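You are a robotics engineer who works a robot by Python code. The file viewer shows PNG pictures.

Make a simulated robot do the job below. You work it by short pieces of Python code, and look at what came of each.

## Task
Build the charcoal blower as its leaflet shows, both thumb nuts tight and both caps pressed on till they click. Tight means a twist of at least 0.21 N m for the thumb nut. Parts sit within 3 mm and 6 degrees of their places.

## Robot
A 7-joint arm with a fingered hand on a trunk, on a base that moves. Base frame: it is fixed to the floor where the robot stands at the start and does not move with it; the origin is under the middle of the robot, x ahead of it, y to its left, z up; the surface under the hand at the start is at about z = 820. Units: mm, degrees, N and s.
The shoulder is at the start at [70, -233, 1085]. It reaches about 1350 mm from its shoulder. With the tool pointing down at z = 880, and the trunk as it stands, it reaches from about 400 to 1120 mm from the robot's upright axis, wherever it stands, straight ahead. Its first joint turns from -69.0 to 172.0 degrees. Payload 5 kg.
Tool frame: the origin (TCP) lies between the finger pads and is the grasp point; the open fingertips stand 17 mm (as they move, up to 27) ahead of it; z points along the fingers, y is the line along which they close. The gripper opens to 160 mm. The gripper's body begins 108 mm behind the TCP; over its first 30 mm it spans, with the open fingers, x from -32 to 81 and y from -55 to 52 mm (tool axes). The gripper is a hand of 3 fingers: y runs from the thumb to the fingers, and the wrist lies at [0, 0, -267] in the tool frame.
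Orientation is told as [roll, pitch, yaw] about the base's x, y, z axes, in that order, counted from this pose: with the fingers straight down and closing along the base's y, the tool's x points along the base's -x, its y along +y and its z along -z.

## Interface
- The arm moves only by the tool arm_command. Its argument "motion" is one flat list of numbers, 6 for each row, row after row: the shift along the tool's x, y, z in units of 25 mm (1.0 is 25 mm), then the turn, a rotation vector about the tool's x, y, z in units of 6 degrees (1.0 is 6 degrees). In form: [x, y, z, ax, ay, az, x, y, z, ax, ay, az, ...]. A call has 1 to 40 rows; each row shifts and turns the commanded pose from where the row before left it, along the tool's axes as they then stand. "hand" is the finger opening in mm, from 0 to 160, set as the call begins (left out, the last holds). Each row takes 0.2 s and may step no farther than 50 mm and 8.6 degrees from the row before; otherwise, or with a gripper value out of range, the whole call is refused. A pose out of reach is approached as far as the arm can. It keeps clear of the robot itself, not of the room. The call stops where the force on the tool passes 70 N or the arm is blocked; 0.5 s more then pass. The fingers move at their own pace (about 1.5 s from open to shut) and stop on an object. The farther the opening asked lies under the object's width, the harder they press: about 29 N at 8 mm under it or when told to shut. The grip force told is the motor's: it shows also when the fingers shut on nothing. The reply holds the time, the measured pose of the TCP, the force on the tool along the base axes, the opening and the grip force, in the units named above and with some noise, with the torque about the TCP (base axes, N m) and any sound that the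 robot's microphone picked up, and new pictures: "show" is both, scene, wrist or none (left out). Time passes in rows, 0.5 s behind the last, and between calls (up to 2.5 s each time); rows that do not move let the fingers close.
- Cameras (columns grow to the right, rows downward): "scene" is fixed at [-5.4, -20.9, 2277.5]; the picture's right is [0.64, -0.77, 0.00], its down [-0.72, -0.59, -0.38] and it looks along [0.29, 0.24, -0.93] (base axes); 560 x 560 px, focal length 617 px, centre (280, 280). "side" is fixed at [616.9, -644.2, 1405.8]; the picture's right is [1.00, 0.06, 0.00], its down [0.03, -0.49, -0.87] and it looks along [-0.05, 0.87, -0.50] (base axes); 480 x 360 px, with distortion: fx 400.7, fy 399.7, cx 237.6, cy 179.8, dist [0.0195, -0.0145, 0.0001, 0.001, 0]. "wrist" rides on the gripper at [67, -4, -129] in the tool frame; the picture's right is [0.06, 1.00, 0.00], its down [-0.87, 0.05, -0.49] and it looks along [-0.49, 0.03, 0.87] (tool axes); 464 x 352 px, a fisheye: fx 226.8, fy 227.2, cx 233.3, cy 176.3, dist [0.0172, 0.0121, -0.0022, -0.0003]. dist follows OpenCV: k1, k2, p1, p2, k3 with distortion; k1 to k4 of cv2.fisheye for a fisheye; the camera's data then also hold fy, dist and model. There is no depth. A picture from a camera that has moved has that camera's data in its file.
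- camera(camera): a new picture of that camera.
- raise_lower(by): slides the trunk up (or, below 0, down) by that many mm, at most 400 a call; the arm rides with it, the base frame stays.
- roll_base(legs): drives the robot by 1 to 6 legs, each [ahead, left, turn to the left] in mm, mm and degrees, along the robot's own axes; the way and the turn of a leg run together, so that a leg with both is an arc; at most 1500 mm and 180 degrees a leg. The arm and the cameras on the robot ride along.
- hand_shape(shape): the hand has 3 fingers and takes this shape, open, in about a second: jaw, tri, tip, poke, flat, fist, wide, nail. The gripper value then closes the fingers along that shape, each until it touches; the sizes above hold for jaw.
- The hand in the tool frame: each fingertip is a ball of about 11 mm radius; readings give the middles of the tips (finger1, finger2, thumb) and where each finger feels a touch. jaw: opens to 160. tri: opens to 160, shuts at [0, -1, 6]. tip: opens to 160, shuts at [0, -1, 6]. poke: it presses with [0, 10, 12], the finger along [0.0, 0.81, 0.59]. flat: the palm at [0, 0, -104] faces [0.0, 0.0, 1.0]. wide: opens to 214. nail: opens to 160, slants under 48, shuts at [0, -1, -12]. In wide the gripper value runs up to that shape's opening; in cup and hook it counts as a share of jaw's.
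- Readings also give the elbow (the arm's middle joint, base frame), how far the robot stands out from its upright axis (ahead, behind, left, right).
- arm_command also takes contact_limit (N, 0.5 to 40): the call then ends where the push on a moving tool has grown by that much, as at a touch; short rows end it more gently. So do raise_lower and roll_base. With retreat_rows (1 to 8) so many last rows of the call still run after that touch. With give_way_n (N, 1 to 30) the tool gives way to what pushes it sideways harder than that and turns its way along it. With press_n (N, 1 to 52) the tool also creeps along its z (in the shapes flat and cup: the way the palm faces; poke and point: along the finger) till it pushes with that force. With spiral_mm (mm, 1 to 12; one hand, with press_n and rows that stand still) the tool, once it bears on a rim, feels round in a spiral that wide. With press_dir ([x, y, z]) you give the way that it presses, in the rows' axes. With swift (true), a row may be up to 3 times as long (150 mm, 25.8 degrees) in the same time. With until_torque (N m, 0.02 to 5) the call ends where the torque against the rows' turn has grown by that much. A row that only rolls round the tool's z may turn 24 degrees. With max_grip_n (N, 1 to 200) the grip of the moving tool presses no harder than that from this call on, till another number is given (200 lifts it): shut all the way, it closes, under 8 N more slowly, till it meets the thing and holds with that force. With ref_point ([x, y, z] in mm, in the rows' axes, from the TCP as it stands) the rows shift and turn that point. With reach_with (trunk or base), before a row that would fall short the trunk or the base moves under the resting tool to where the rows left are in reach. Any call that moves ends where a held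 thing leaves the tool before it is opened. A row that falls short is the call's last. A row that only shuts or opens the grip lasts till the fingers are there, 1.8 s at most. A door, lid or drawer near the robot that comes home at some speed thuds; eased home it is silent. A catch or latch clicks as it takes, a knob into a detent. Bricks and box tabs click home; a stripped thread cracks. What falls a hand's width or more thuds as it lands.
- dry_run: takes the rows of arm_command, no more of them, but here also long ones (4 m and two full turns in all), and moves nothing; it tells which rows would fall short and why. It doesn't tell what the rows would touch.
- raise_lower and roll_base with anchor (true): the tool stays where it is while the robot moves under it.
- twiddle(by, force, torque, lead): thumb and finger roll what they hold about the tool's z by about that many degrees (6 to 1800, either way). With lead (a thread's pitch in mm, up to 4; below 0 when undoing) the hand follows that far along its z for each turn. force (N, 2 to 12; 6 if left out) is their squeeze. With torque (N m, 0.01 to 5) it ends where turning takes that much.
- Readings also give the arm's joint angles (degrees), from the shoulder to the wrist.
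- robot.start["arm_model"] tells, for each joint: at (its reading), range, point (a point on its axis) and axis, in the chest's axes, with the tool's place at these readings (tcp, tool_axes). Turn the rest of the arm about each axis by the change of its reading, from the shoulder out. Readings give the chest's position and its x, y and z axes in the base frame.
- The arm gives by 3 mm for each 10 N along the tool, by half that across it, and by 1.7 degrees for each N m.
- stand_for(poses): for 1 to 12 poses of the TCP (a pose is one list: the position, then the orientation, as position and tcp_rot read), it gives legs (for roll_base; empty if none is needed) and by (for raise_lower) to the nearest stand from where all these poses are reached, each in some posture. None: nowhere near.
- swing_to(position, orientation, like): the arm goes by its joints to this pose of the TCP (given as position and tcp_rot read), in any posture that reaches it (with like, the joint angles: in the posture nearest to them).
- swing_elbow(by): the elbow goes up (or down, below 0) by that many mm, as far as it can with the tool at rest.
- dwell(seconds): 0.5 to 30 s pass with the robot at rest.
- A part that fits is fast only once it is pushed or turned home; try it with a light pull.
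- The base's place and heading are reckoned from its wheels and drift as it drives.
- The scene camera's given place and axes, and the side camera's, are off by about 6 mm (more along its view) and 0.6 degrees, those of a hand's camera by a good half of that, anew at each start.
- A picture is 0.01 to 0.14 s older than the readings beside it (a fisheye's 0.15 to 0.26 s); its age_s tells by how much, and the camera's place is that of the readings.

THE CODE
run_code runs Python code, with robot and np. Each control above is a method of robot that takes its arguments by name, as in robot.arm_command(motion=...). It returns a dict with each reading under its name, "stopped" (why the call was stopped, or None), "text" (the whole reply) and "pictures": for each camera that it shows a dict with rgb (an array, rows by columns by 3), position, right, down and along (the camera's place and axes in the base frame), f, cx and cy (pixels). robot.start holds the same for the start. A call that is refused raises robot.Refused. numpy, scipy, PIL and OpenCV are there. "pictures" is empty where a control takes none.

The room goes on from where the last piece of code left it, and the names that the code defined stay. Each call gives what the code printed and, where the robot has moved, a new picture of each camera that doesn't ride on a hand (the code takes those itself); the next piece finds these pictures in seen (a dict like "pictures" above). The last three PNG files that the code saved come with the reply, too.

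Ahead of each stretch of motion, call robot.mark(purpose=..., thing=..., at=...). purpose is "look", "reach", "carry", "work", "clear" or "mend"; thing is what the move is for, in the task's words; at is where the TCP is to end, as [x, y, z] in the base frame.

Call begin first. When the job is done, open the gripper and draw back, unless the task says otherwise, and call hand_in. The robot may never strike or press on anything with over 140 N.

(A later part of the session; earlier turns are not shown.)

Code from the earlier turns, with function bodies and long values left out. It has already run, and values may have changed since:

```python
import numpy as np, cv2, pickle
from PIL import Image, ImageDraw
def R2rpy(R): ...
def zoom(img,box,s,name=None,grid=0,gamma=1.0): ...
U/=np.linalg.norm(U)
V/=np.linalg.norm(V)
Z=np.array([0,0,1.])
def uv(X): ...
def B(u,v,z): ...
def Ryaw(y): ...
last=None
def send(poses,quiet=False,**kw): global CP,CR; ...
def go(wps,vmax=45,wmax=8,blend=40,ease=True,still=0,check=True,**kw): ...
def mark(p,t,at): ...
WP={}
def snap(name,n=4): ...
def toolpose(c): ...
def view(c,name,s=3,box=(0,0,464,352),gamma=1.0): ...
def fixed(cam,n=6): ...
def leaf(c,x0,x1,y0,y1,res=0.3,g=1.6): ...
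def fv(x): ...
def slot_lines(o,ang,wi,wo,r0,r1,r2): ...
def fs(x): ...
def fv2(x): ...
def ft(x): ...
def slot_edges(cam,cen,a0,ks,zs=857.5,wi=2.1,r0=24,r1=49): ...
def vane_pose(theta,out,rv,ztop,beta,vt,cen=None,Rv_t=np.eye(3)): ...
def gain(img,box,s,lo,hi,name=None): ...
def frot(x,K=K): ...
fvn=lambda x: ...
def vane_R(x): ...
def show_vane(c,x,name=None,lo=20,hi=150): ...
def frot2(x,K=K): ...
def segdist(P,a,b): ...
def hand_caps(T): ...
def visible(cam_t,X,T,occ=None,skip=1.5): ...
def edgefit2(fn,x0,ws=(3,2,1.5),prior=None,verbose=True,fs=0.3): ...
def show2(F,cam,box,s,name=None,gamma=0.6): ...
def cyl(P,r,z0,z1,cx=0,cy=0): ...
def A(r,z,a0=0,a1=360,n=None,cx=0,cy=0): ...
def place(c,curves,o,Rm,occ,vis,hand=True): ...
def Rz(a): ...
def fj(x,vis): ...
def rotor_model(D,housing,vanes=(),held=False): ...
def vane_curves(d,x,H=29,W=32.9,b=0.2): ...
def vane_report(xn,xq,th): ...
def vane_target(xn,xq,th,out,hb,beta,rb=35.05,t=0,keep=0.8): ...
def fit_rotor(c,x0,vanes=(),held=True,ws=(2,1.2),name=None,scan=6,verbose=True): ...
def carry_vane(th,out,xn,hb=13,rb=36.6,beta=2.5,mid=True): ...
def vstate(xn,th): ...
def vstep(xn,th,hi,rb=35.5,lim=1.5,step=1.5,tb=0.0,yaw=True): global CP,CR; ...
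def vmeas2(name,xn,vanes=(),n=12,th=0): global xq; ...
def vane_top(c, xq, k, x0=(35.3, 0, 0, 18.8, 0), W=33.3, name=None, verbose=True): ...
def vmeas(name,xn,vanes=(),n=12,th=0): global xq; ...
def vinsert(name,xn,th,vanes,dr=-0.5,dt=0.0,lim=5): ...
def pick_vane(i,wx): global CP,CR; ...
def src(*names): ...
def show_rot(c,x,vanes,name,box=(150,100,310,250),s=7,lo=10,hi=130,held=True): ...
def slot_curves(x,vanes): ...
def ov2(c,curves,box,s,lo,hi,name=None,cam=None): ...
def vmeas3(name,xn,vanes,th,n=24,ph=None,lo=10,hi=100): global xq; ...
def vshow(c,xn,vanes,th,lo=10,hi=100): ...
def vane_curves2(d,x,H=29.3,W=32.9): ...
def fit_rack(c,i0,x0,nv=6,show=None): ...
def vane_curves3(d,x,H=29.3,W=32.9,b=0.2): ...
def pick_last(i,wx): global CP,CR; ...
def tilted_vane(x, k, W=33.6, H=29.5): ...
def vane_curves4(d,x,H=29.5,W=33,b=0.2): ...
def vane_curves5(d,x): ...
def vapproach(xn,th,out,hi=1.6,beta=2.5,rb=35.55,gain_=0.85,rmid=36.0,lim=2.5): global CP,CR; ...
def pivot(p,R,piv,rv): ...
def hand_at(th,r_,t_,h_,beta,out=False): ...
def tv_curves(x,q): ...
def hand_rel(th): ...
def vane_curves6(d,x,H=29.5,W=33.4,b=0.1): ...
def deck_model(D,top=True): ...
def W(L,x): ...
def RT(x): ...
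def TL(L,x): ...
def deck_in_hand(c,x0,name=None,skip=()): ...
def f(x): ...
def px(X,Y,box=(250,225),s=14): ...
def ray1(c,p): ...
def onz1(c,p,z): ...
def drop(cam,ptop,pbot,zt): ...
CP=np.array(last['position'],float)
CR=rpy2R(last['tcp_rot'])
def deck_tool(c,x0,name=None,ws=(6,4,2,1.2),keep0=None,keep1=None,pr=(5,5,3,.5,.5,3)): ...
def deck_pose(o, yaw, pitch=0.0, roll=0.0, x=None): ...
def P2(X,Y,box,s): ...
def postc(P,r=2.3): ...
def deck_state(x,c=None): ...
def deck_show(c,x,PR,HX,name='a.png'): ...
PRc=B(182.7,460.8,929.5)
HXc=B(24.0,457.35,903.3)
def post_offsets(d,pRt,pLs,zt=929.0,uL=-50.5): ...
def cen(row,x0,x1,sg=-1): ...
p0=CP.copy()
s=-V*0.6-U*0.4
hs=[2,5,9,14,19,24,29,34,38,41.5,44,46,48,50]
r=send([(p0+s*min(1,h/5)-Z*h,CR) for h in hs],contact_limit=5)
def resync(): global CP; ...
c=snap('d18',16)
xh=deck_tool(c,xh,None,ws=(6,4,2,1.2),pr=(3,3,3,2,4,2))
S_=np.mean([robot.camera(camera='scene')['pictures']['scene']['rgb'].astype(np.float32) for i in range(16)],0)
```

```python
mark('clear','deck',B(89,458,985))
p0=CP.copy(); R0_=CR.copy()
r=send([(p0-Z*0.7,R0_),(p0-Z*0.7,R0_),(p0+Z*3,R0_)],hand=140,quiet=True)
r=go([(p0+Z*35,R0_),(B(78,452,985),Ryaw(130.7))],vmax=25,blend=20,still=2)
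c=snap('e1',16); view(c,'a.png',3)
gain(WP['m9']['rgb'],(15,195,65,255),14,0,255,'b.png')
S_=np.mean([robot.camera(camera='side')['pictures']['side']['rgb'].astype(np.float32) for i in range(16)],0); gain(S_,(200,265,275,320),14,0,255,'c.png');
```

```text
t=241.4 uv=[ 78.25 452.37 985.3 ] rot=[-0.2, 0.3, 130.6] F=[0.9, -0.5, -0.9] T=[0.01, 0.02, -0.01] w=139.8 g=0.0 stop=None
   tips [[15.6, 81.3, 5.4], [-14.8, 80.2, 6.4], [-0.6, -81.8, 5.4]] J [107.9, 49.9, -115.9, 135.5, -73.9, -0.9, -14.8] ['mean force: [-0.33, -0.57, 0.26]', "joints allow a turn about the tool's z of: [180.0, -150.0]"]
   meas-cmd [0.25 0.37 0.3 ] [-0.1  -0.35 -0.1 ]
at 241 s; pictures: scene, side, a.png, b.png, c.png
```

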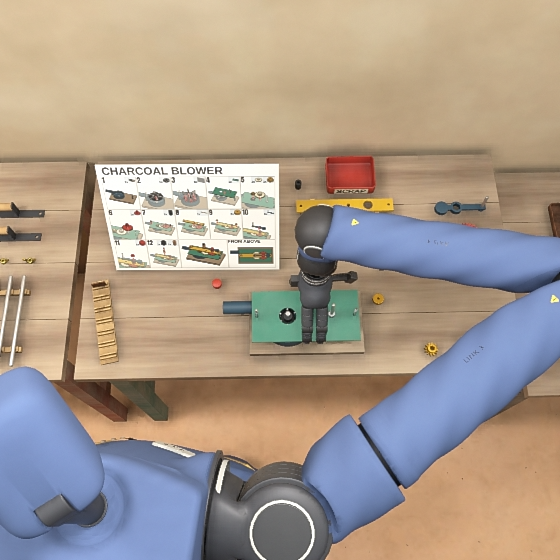

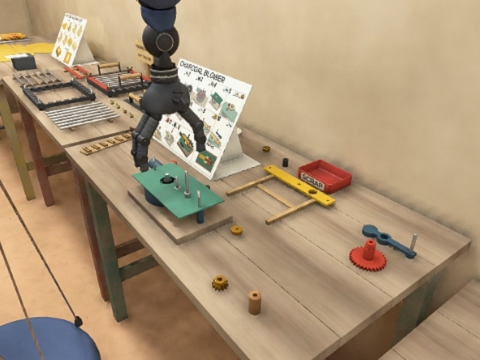

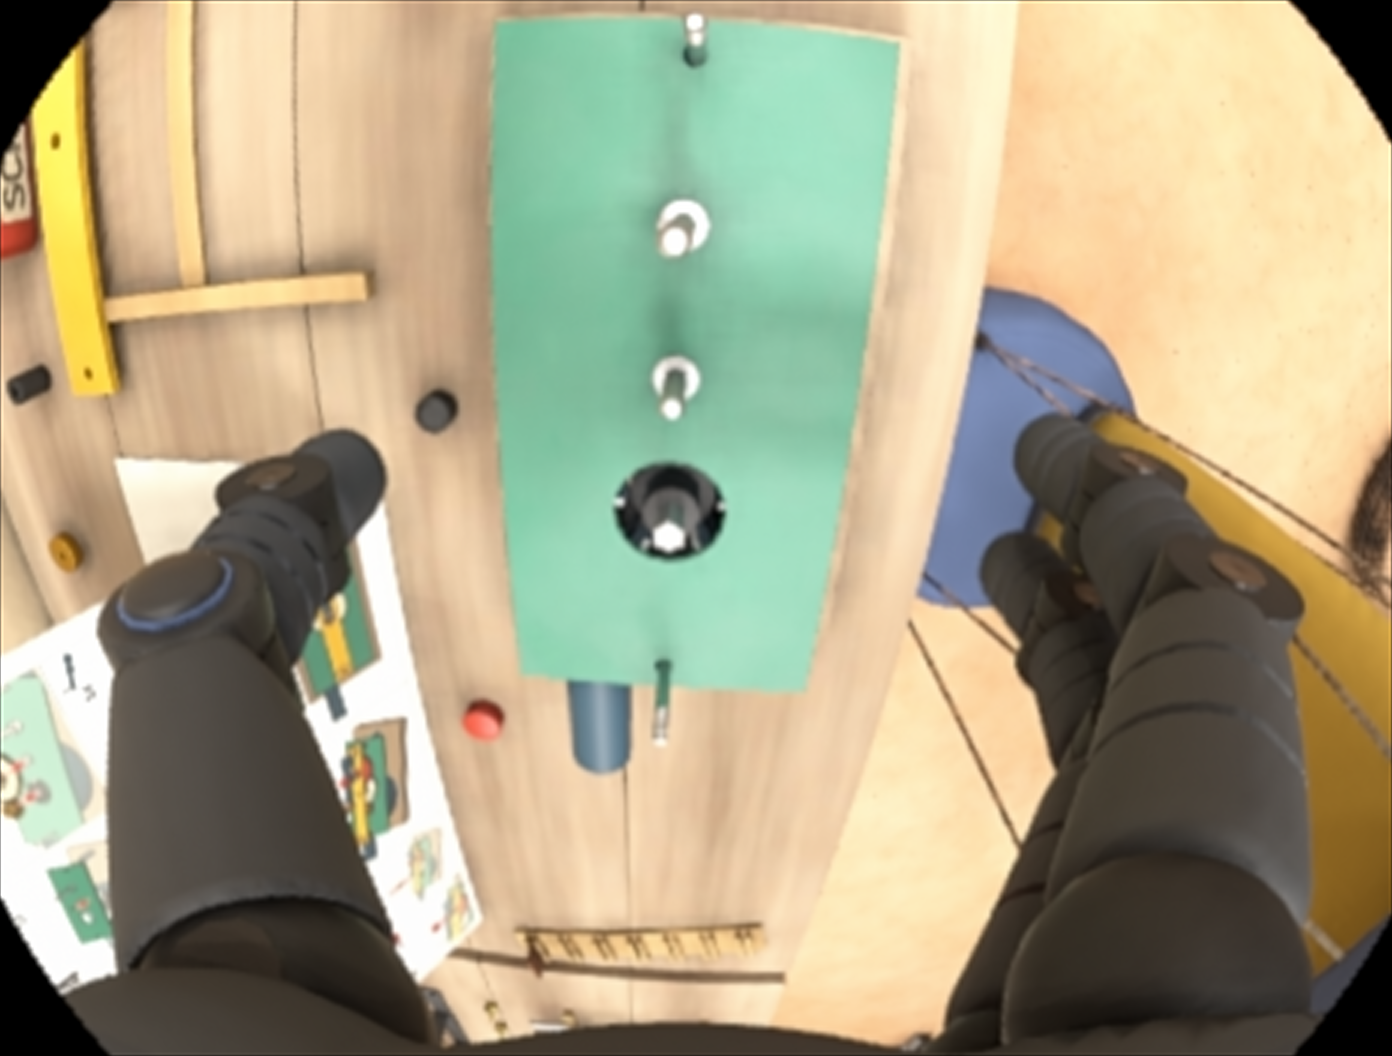

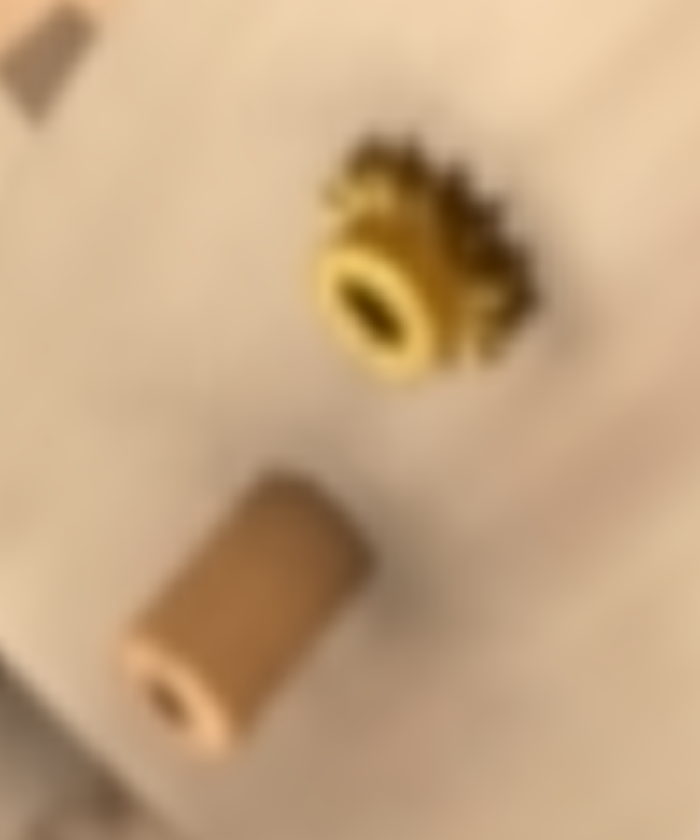

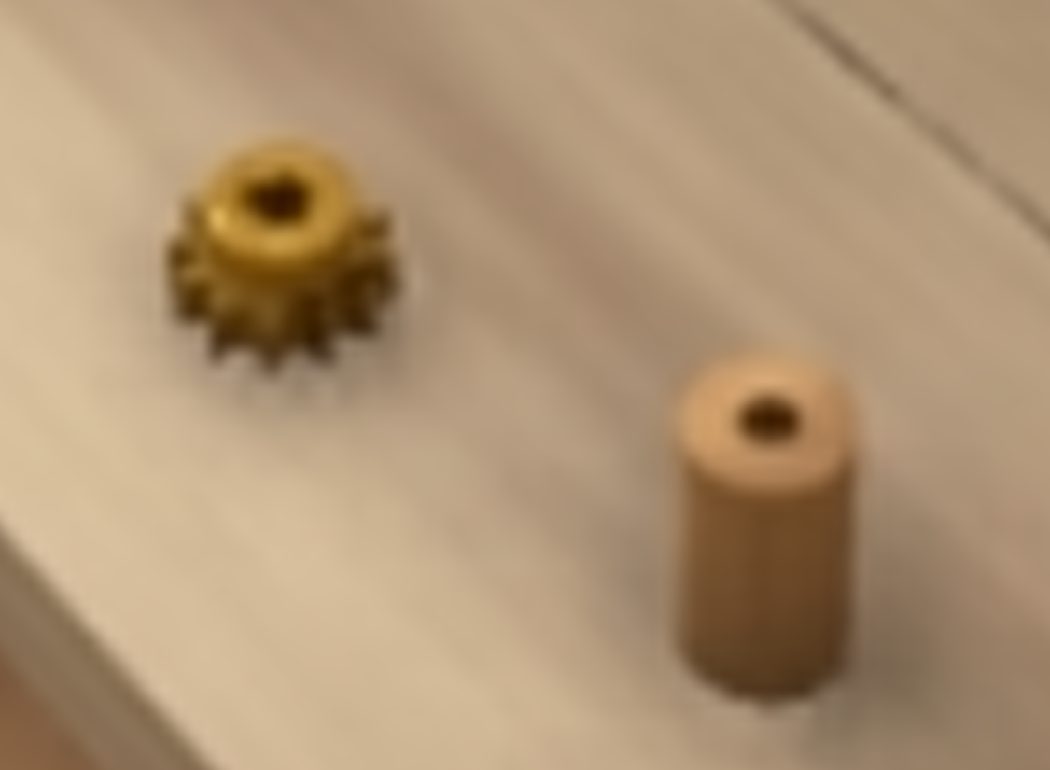

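```python
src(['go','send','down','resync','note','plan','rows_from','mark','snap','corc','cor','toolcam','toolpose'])
print(CP, uv(CP), R2rpy(CR))
```

```text
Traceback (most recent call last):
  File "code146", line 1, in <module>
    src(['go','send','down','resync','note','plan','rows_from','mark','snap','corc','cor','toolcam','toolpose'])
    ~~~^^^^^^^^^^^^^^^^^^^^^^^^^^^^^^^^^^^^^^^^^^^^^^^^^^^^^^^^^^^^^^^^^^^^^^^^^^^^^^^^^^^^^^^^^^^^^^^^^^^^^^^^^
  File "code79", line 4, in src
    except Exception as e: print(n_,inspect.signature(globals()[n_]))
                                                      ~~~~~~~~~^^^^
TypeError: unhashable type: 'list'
at 241 s; pictures: none, as the robot has not moved
```

```python
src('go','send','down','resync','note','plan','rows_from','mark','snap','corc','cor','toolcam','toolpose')
print(CP, uv(CP), R2rpy(CR))
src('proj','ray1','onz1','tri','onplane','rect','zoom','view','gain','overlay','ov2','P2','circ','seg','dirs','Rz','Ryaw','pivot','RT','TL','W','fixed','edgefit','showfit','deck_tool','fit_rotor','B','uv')
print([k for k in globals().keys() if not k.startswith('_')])
```

```text
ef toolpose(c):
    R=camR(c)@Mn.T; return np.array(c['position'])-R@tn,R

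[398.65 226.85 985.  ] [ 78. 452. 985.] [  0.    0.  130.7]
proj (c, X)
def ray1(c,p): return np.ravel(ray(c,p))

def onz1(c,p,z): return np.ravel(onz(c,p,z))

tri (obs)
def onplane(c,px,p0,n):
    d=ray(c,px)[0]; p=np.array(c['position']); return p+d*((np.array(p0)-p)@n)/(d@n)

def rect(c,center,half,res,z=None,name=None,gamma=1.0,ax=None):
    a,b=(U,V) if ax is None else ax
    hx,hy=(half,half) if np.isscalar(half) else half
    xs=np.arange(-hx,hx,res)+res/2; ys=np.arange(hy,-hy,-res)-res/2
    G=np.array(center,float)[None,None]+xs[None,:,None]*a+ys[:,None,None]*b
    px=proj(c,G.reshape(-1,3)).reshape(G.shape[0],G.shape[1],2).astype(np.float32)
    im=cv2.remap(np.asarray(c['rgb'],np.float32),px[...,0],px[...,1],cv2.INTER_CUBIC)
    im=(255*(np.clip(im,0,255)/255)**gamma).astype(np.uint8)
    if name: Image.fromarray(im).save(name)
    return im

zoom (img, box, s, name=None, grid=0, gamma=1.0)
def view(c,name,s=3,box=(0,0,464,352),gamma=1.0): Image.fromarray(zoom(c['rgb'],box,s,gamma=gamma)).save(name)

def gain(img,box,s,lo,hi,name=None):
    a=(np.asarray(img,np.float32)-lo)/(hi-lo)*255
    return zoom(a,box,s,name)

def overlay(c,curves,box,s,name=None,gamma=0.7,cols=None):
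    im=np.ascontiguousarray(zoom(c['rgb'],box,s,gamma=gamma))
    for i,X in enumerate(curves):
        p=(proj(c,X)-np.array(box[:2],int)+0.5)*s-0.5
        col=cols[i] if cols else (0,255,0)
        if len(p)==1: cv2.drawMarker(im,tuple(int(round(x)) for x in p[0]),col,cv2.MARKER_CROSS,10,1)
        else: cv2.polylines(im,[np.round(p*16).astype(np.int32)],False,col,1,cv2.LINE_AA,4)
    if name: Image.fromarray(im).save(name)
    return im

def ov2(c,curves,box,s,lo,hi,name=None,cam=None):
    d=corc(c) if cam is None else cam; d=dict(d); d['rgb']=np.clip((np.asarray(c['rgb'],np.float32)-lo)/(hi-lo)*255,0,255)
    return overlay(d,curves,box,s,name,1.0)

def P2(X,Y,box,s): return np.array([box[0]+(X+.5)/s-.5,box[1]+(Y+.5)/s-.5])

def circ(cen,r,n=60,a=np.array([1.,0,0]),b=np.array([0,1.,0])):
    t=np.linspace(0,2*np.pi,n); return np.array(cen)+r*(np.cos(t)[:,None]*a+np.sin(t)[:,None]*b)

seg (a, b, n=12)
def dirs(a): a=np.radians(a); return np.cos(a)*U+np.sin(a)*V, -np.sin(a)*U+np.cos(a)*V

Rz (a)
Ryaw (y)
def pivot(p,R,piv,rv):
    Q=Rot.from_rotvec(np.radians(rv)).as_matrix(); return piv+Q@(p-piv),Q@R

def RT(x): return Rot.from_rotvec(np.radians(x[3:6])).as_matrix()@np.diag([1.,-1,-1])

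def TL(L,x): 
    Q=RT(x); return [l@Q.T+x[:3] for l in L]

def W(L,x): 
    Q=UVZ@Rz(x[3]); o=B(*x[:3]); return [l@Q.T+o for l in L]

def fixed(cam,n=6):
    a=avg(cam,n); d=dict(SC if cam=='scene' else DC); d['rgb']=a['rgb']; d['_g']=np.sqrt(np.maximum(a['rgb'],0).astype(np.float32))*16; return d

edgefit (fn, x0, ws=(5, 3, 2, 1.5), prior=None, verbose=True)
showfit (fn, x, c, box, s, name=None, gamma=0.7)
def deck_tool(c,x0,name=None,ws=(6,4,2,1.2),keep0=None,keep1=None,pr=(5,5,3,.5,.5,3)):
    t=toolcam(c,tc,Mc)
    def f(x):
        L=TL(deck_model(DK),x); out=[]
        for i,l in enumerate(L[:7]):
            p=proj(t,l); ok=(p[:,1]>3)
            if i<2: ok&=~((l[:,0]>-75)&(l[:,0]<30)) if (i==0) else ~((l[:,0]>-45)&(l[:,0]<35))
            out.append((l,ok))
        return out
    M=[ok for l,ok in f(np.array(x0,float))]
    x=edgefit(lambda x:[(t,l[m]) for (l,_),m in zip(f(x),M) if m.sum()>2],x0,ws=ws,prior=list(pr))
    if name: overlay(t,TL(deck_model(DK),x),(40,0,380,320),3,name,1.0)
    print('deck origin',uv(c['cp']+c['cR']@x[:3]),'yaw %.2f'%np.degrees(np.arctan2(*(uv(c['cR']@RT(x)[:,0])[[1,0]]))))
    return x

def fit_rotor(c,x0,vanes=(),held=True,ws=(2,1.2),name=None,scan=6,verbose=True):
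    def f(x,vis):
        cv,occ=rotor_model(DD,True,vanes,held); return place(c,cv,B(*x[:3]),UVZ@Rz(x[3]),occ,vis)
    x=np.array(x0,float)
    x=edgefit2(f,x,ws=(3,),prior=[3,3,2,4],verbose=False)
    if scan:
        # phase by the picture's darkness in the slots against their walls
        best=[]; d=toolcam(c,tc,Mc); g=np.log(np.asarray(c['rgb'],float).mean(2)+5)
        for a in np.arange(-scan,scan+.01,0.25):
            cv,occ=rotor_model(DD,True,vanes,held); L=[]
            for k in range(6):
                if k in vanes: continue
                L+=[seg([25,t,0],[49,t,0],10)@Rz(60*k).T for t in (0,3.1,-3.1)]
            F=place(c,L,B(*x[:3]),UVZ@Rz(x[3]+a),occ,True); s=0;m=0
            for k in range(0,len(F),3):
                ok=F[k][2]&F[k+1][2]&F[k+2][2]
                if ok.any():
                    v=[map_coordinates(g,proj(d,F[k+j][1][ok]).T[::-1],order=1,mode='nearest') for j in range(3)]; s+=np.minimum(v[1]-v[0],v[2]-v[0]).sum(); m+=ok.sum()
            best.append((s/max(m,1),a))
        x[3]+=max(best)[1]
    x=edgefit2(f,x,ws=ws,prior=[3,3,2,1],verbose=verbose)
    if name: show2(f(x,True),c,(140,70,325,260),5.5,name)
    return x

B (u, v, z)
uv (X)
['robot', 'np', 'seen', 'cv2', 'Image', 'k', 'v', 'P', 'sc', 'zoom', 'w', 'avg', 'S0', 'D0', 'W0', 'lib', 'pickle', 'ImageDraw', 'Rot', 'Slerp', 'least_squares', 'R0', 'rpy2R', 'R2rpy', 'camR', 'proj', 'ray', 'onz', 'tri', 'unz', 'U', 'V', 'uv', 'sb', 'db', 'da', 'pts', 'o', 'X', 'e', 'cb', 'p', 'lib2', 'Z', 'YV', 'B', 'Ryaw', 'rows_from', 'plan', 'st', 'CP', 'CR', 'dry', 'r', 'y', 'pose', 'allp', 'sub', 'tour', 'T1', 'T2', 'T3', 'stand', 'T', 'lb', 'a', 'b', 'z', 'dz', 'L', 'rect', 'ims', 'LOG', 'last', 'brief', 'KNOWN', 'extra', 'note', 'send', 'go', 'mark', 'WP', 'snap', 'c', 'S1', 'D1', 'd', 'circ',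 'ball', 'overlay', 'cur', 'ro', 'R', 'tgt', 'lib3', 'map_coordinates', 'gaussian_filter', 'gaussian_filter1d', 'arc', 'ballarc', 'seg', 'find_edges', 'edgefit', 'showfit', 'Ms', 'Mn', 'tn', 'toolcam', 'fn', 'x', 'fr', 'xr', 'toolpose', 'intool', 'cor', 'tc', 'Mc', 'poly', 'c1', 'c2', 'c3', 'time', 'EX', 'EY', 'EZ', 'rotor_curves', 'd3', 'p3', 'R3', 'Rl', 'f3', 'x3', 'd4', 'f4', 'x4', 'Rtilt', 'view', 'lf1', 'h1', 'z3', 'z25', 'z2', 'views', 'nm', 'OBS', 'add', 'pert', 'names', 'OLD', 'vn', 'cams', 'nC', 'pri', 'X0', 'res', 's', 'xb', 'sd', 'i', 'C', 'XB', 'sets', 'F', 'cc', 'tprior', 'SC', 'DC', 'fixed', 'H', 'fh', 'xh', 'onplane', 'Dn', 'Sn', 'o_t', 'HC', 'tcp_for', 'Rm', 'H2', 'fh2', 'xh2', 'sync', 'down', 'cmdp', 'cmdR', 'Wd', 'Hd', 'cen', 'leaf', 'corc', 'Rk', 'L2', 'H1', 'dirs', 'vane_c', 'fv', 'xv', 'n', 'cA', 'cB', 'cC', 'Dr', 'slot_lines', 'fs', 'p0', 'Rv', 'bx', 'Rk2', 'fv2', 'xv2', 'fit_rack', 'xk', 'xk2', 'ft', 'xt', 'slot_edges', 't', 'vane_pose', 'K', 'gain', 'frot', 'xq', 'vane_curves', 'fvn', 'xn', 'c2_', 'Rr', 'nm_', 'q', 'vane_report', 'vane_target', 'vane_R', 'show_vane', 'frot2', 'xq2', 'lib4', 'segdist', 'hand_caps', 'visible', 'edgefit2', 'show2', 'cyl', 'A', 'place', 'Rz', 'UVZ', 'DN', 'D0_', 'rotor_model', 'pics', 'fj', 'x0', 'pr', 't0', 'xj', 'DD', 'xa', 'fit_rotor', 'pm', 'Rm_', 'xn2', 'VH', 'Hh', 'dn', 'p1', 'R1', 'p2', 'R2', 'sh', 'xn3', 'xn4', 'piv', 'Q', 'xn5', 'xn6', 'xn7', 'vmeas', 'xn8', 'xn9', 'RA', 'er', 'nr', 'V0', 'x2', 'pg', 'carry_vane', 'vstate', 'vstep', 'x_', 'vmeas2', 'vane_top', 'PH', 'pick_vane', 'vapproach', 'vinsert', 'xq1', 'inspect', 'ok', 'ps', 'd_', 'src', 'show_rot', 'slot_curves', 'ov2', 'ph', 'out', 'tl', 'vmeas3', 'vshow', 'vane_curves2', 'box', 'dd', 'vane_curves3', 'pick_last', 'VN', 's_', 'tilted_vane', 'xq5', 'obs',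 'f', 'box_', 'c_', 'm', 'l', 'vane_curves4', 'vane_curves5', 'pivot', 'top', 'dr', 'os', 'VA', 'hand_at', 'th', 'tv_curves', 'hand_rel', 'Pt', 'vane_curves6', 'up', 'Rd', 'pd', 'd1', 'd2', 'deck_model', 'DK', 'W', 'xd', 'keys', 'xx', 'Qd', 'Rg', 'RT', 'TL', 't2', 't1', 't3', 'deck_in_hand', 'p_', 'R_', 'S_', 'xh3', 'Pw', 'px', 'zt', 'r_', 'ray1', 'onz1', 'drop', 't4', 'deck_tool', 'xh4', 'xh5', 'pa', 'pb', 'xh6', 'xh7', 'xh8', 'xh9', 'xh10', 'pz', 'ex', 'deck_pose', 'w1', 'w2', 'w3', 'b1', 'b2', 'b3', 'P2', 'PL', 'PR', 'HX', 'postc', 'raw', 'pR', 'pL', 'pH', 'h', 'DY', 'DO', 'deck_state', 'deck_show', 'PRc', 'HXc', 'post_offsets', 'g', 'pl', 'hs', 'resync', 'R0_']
at 241 s; pictures: none, as the robot has not moved
```

```python
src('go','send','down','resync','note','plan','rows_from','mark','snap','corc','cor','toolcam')
view(WP['e1'],'a.png',3)
S_=fixed('scene'); D_=fixed('side')
Image.fromarray(zoom(S_['rgb'],(0,0,560,560),2.5)).save('b.png'); Image.fromarray(zoom(D_['rgb'],(0,0,480,360),3)).save('c.png')
```

```text
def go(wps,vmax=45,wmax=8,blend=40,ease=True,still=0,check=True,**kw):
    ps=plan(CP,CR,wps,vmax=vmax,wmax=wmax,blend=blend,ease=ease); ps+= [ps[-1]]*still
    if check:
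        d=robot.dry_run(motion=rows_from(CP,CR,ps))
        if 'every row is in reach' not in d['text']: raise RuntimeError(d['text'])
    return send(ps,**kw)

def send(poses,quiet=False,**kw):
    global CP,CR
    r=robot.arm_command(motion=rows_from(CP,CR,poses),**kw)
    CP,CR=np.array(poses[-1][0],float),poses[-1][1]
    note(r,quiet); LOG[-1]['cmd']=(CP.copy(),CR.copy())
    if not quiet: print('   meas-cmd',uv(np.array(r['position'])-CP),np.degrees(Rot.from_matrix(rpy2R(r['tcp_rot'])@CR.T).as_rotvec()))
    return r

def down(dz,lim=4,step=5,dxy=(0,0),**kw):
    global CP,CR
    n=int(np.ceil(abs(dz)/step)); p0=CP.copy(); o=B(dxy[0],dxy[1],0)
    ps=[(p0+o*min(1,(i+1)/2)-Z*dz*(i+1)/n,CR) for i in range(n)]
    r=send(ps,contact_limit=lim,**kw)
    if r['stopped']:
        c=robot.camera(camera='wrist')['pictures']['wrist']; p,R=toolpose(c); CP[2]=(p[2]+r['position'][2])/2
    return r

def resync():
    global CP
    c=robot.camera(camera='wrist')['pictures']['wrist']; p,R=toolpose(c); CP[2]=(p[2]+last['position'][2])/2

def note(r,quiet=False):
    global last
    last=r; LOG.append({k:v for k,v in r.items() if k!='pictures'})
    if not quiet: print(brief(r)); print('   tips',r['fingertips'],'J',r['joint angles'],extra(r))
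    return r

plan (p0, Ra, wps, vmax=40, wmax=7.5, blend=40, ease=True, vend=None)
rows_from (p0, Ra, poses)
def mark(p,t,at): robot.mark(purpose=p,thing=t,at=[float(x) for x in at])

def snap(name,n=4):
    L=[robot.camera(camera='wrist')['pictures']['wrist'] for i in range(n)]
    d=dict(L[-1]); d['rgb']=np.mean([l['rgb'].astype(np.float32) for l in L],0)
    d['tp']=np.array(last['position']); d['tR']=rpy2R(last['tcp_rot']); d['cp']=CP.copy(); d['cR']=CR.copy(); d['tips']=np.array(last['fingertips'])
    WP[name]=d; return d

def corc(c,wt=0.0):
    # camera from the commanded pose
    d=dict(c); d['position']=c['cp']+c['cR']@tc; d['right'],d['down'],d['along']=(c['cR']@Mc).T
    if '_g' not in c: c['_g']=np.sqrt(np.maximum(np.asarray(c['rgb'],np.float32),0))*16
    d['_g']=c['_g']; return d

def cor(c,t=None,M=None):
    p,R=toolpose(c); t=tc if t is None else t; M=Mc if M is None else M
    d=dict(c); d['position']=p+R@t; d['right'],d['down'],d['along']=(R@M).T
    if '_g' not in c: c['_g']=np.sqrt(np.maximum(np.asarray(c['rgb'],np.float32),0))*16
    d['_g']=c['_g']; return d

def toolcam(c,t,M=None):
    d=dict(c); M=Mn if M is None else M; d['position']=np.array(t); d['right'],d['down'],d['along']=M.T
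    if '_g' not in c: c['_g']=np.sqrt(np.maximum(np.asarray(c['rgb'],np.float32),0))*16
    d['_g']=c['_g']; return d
at 241 s; pictures: a.png, b.png, c.png
```

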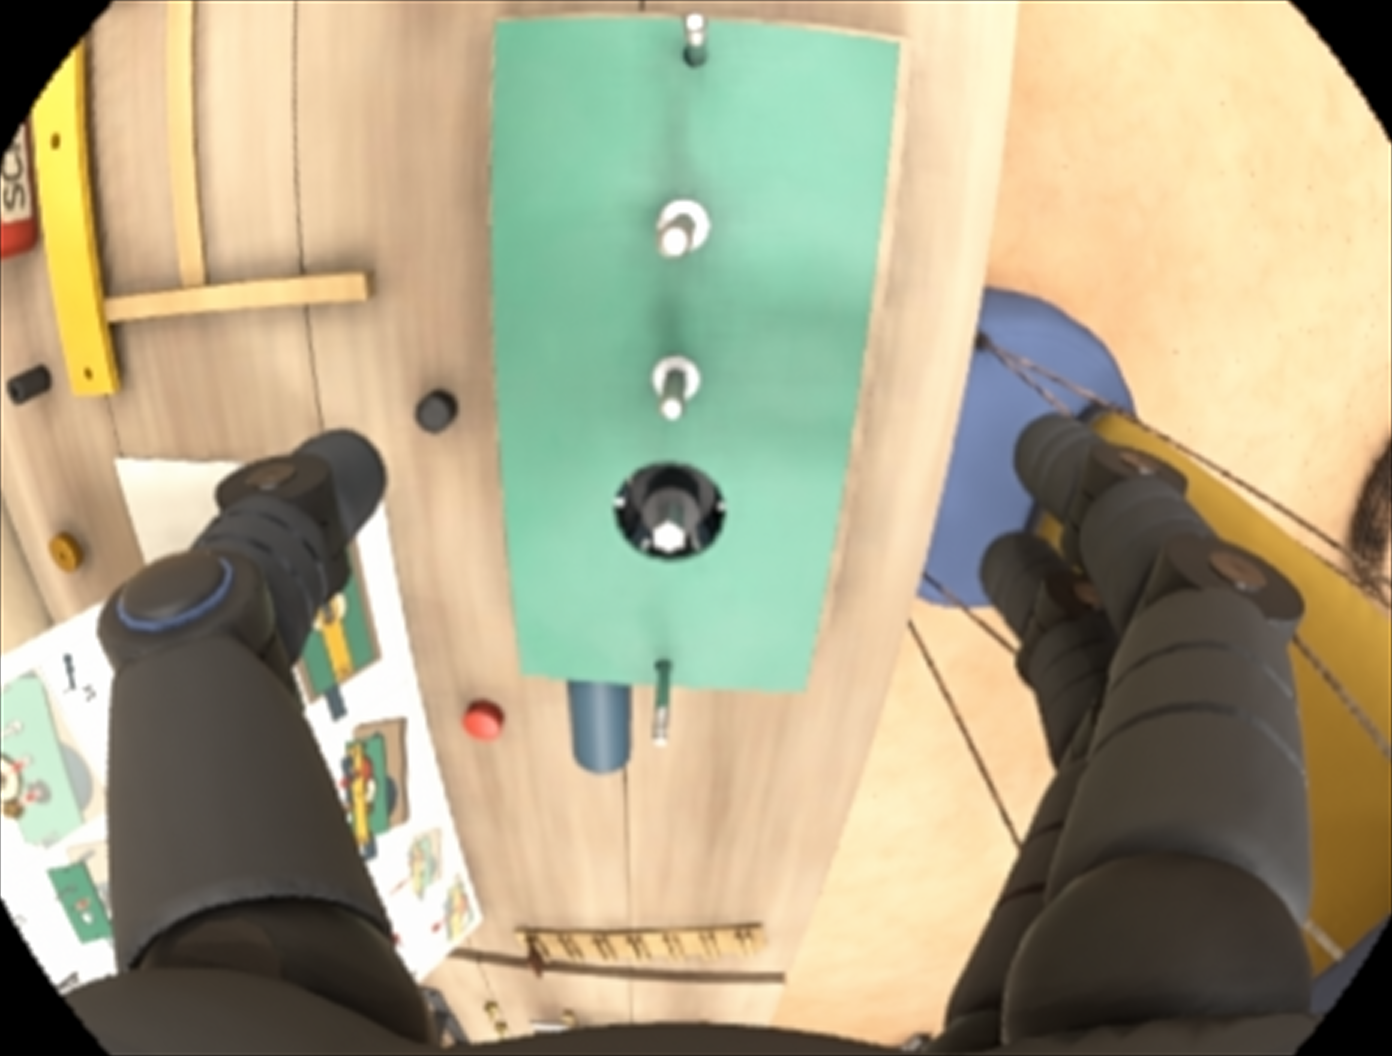

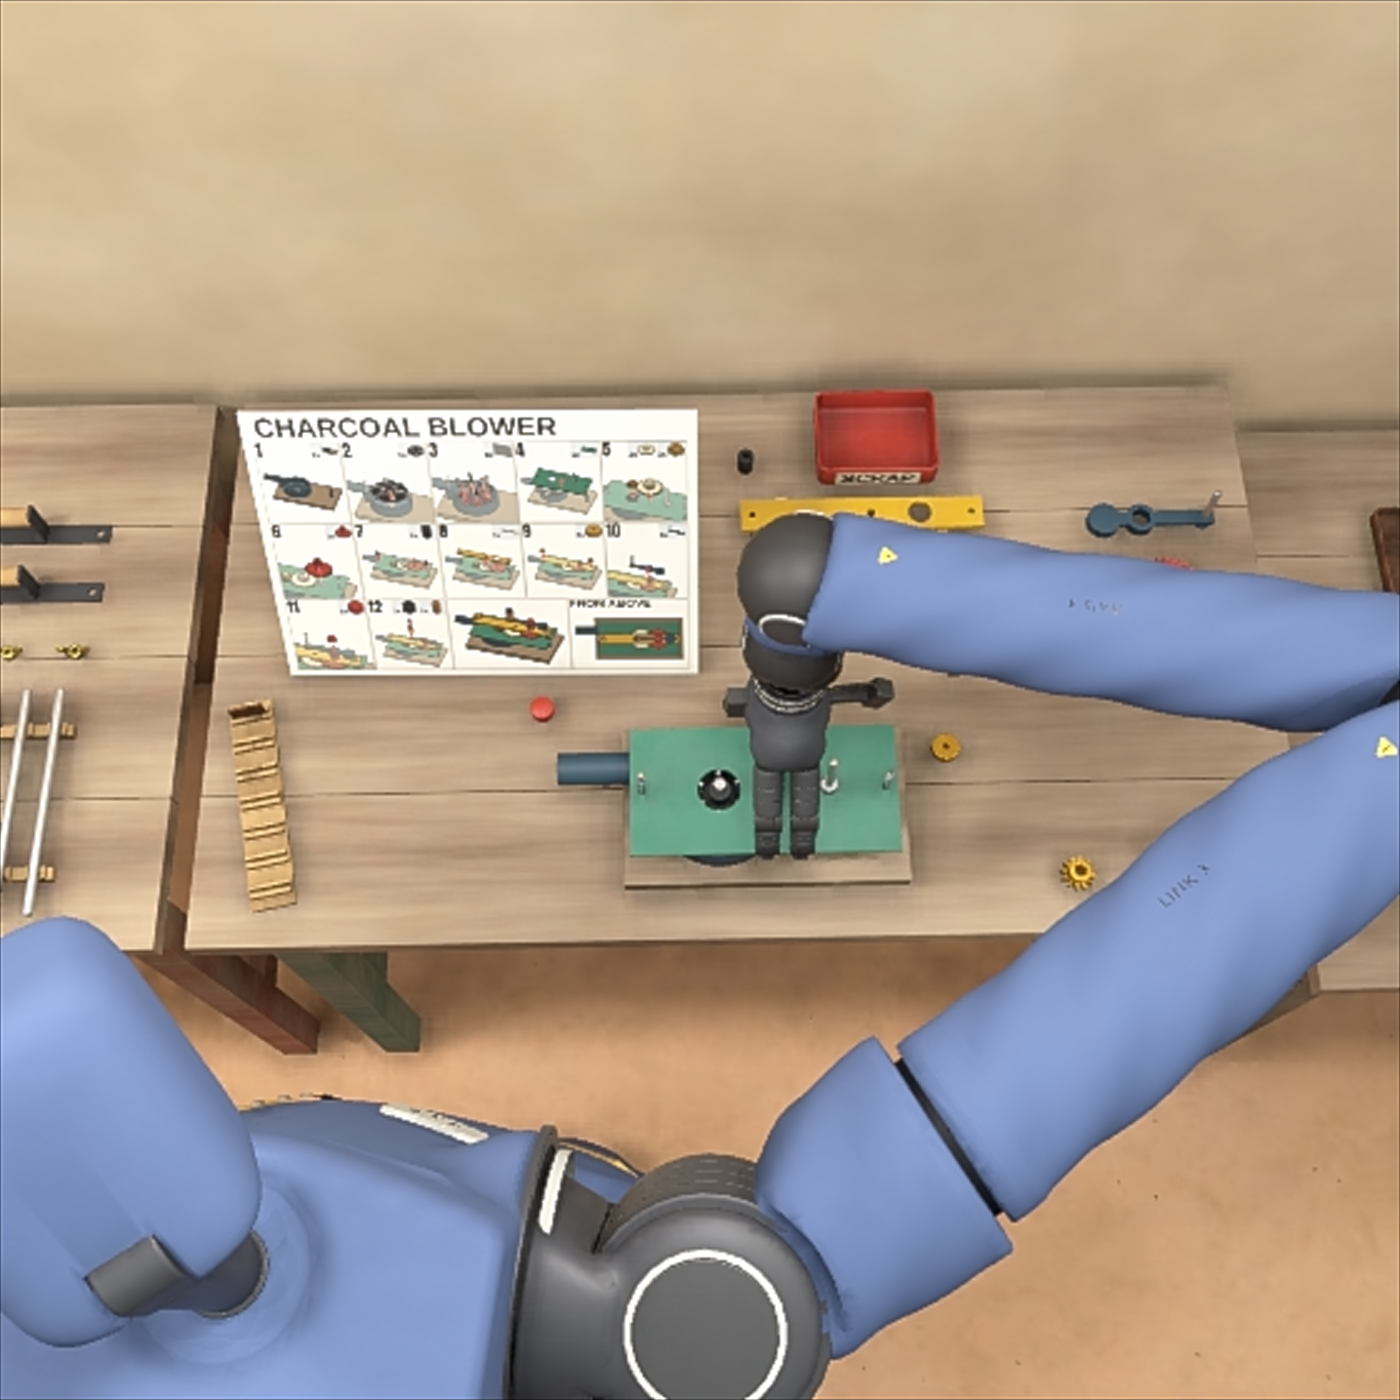

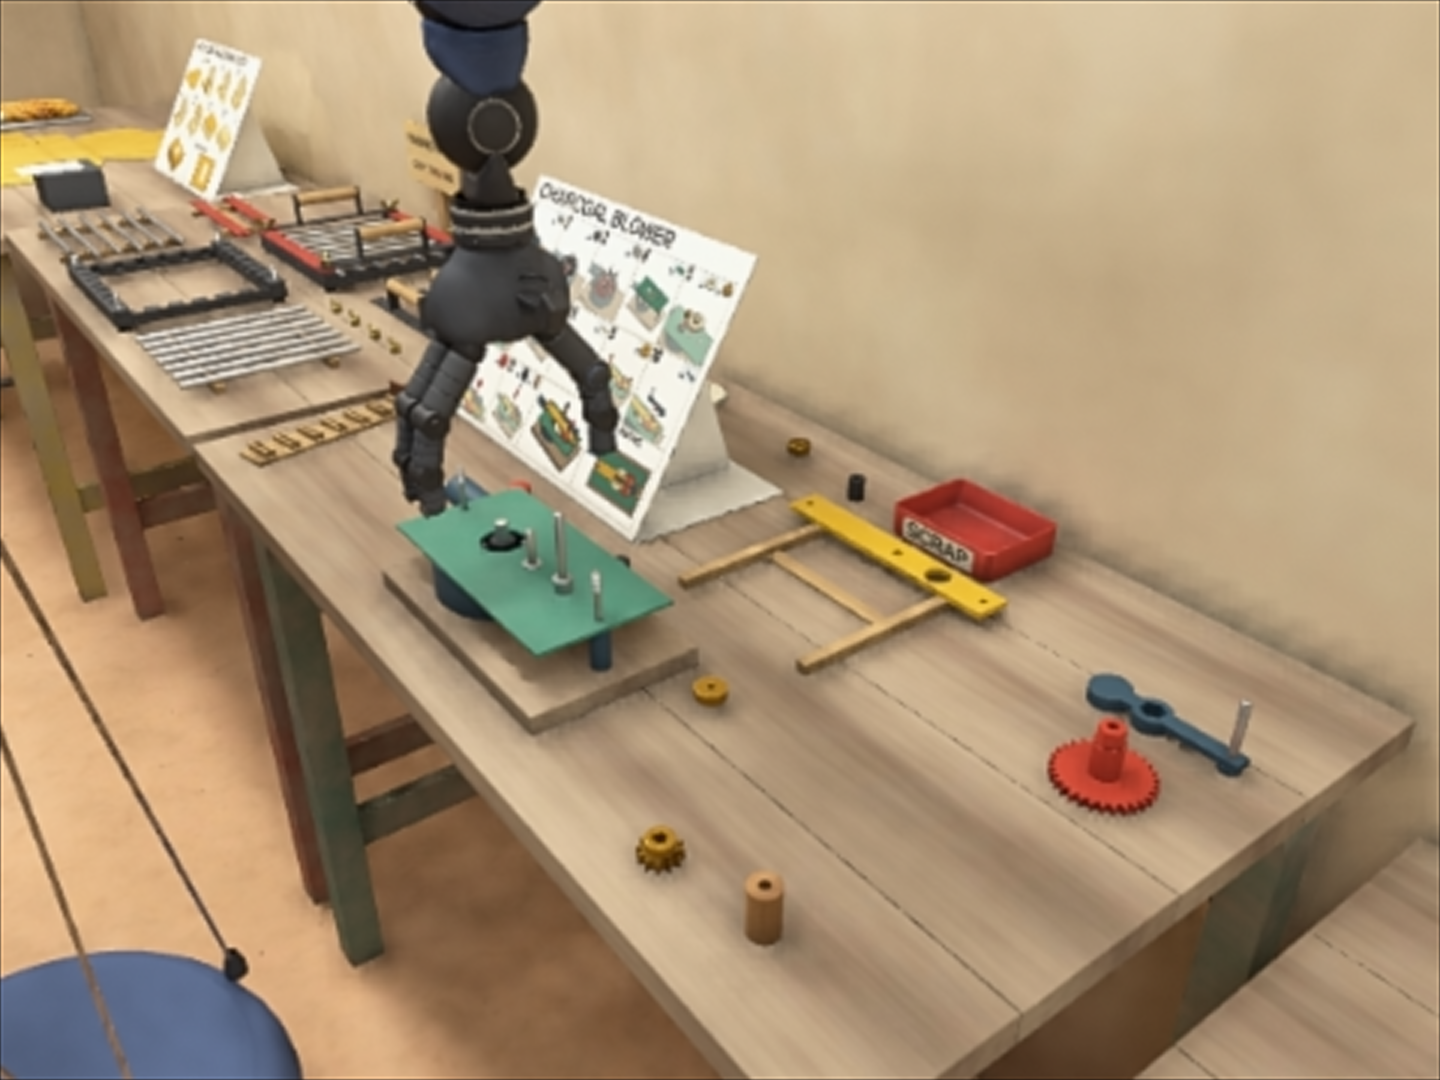

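```python
print(type(leaf), list(WP.keys()))
import inspect
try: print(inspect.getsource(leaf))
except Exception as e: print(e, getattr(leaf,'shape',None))
S_=fixed('scene',16)
Image.fromarray(zoom(S_['rgb'],(180,170,285,275),14)).save('a.png')
Image.fromarray(zoom(S_['rgb'],(100,200,205,275),14)).save('b.png')
```

```text
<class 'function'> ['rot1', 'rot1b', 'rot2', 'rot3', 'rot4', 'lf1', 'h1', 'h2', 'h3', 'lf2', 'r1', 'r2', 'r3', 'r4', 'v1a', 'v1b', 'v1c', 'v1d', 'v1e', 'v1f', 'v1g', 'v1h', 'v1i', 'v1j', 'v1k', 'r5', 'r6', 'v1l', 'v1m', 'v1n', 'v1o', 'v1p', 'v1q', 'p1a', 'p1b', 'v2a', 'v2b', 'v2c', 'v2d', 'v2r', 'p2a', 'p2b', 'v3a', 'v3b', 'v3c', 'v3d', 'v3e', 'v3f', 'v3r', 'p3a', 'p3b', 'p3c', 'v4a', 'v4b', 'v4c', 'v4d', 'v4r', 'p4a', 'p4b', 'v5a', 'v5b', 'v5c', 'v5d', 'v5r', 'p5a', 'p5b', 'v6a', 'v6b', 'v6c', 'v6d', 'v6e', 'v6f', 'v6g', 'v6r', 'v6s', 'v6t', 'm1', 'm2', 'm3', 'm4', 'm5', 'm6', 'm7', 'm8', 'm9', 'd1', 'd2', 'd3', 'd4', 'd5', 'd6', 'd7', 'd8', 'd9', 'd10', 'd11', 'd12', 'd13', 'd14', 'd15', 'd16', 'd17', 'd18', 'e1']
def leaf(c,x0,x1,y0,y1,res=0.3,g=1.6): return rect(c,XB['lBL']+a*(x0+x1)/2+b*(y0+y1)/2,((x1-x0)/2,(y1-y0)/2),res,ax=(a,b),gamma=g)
at 241 s; pictures: a.png, b.png
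```

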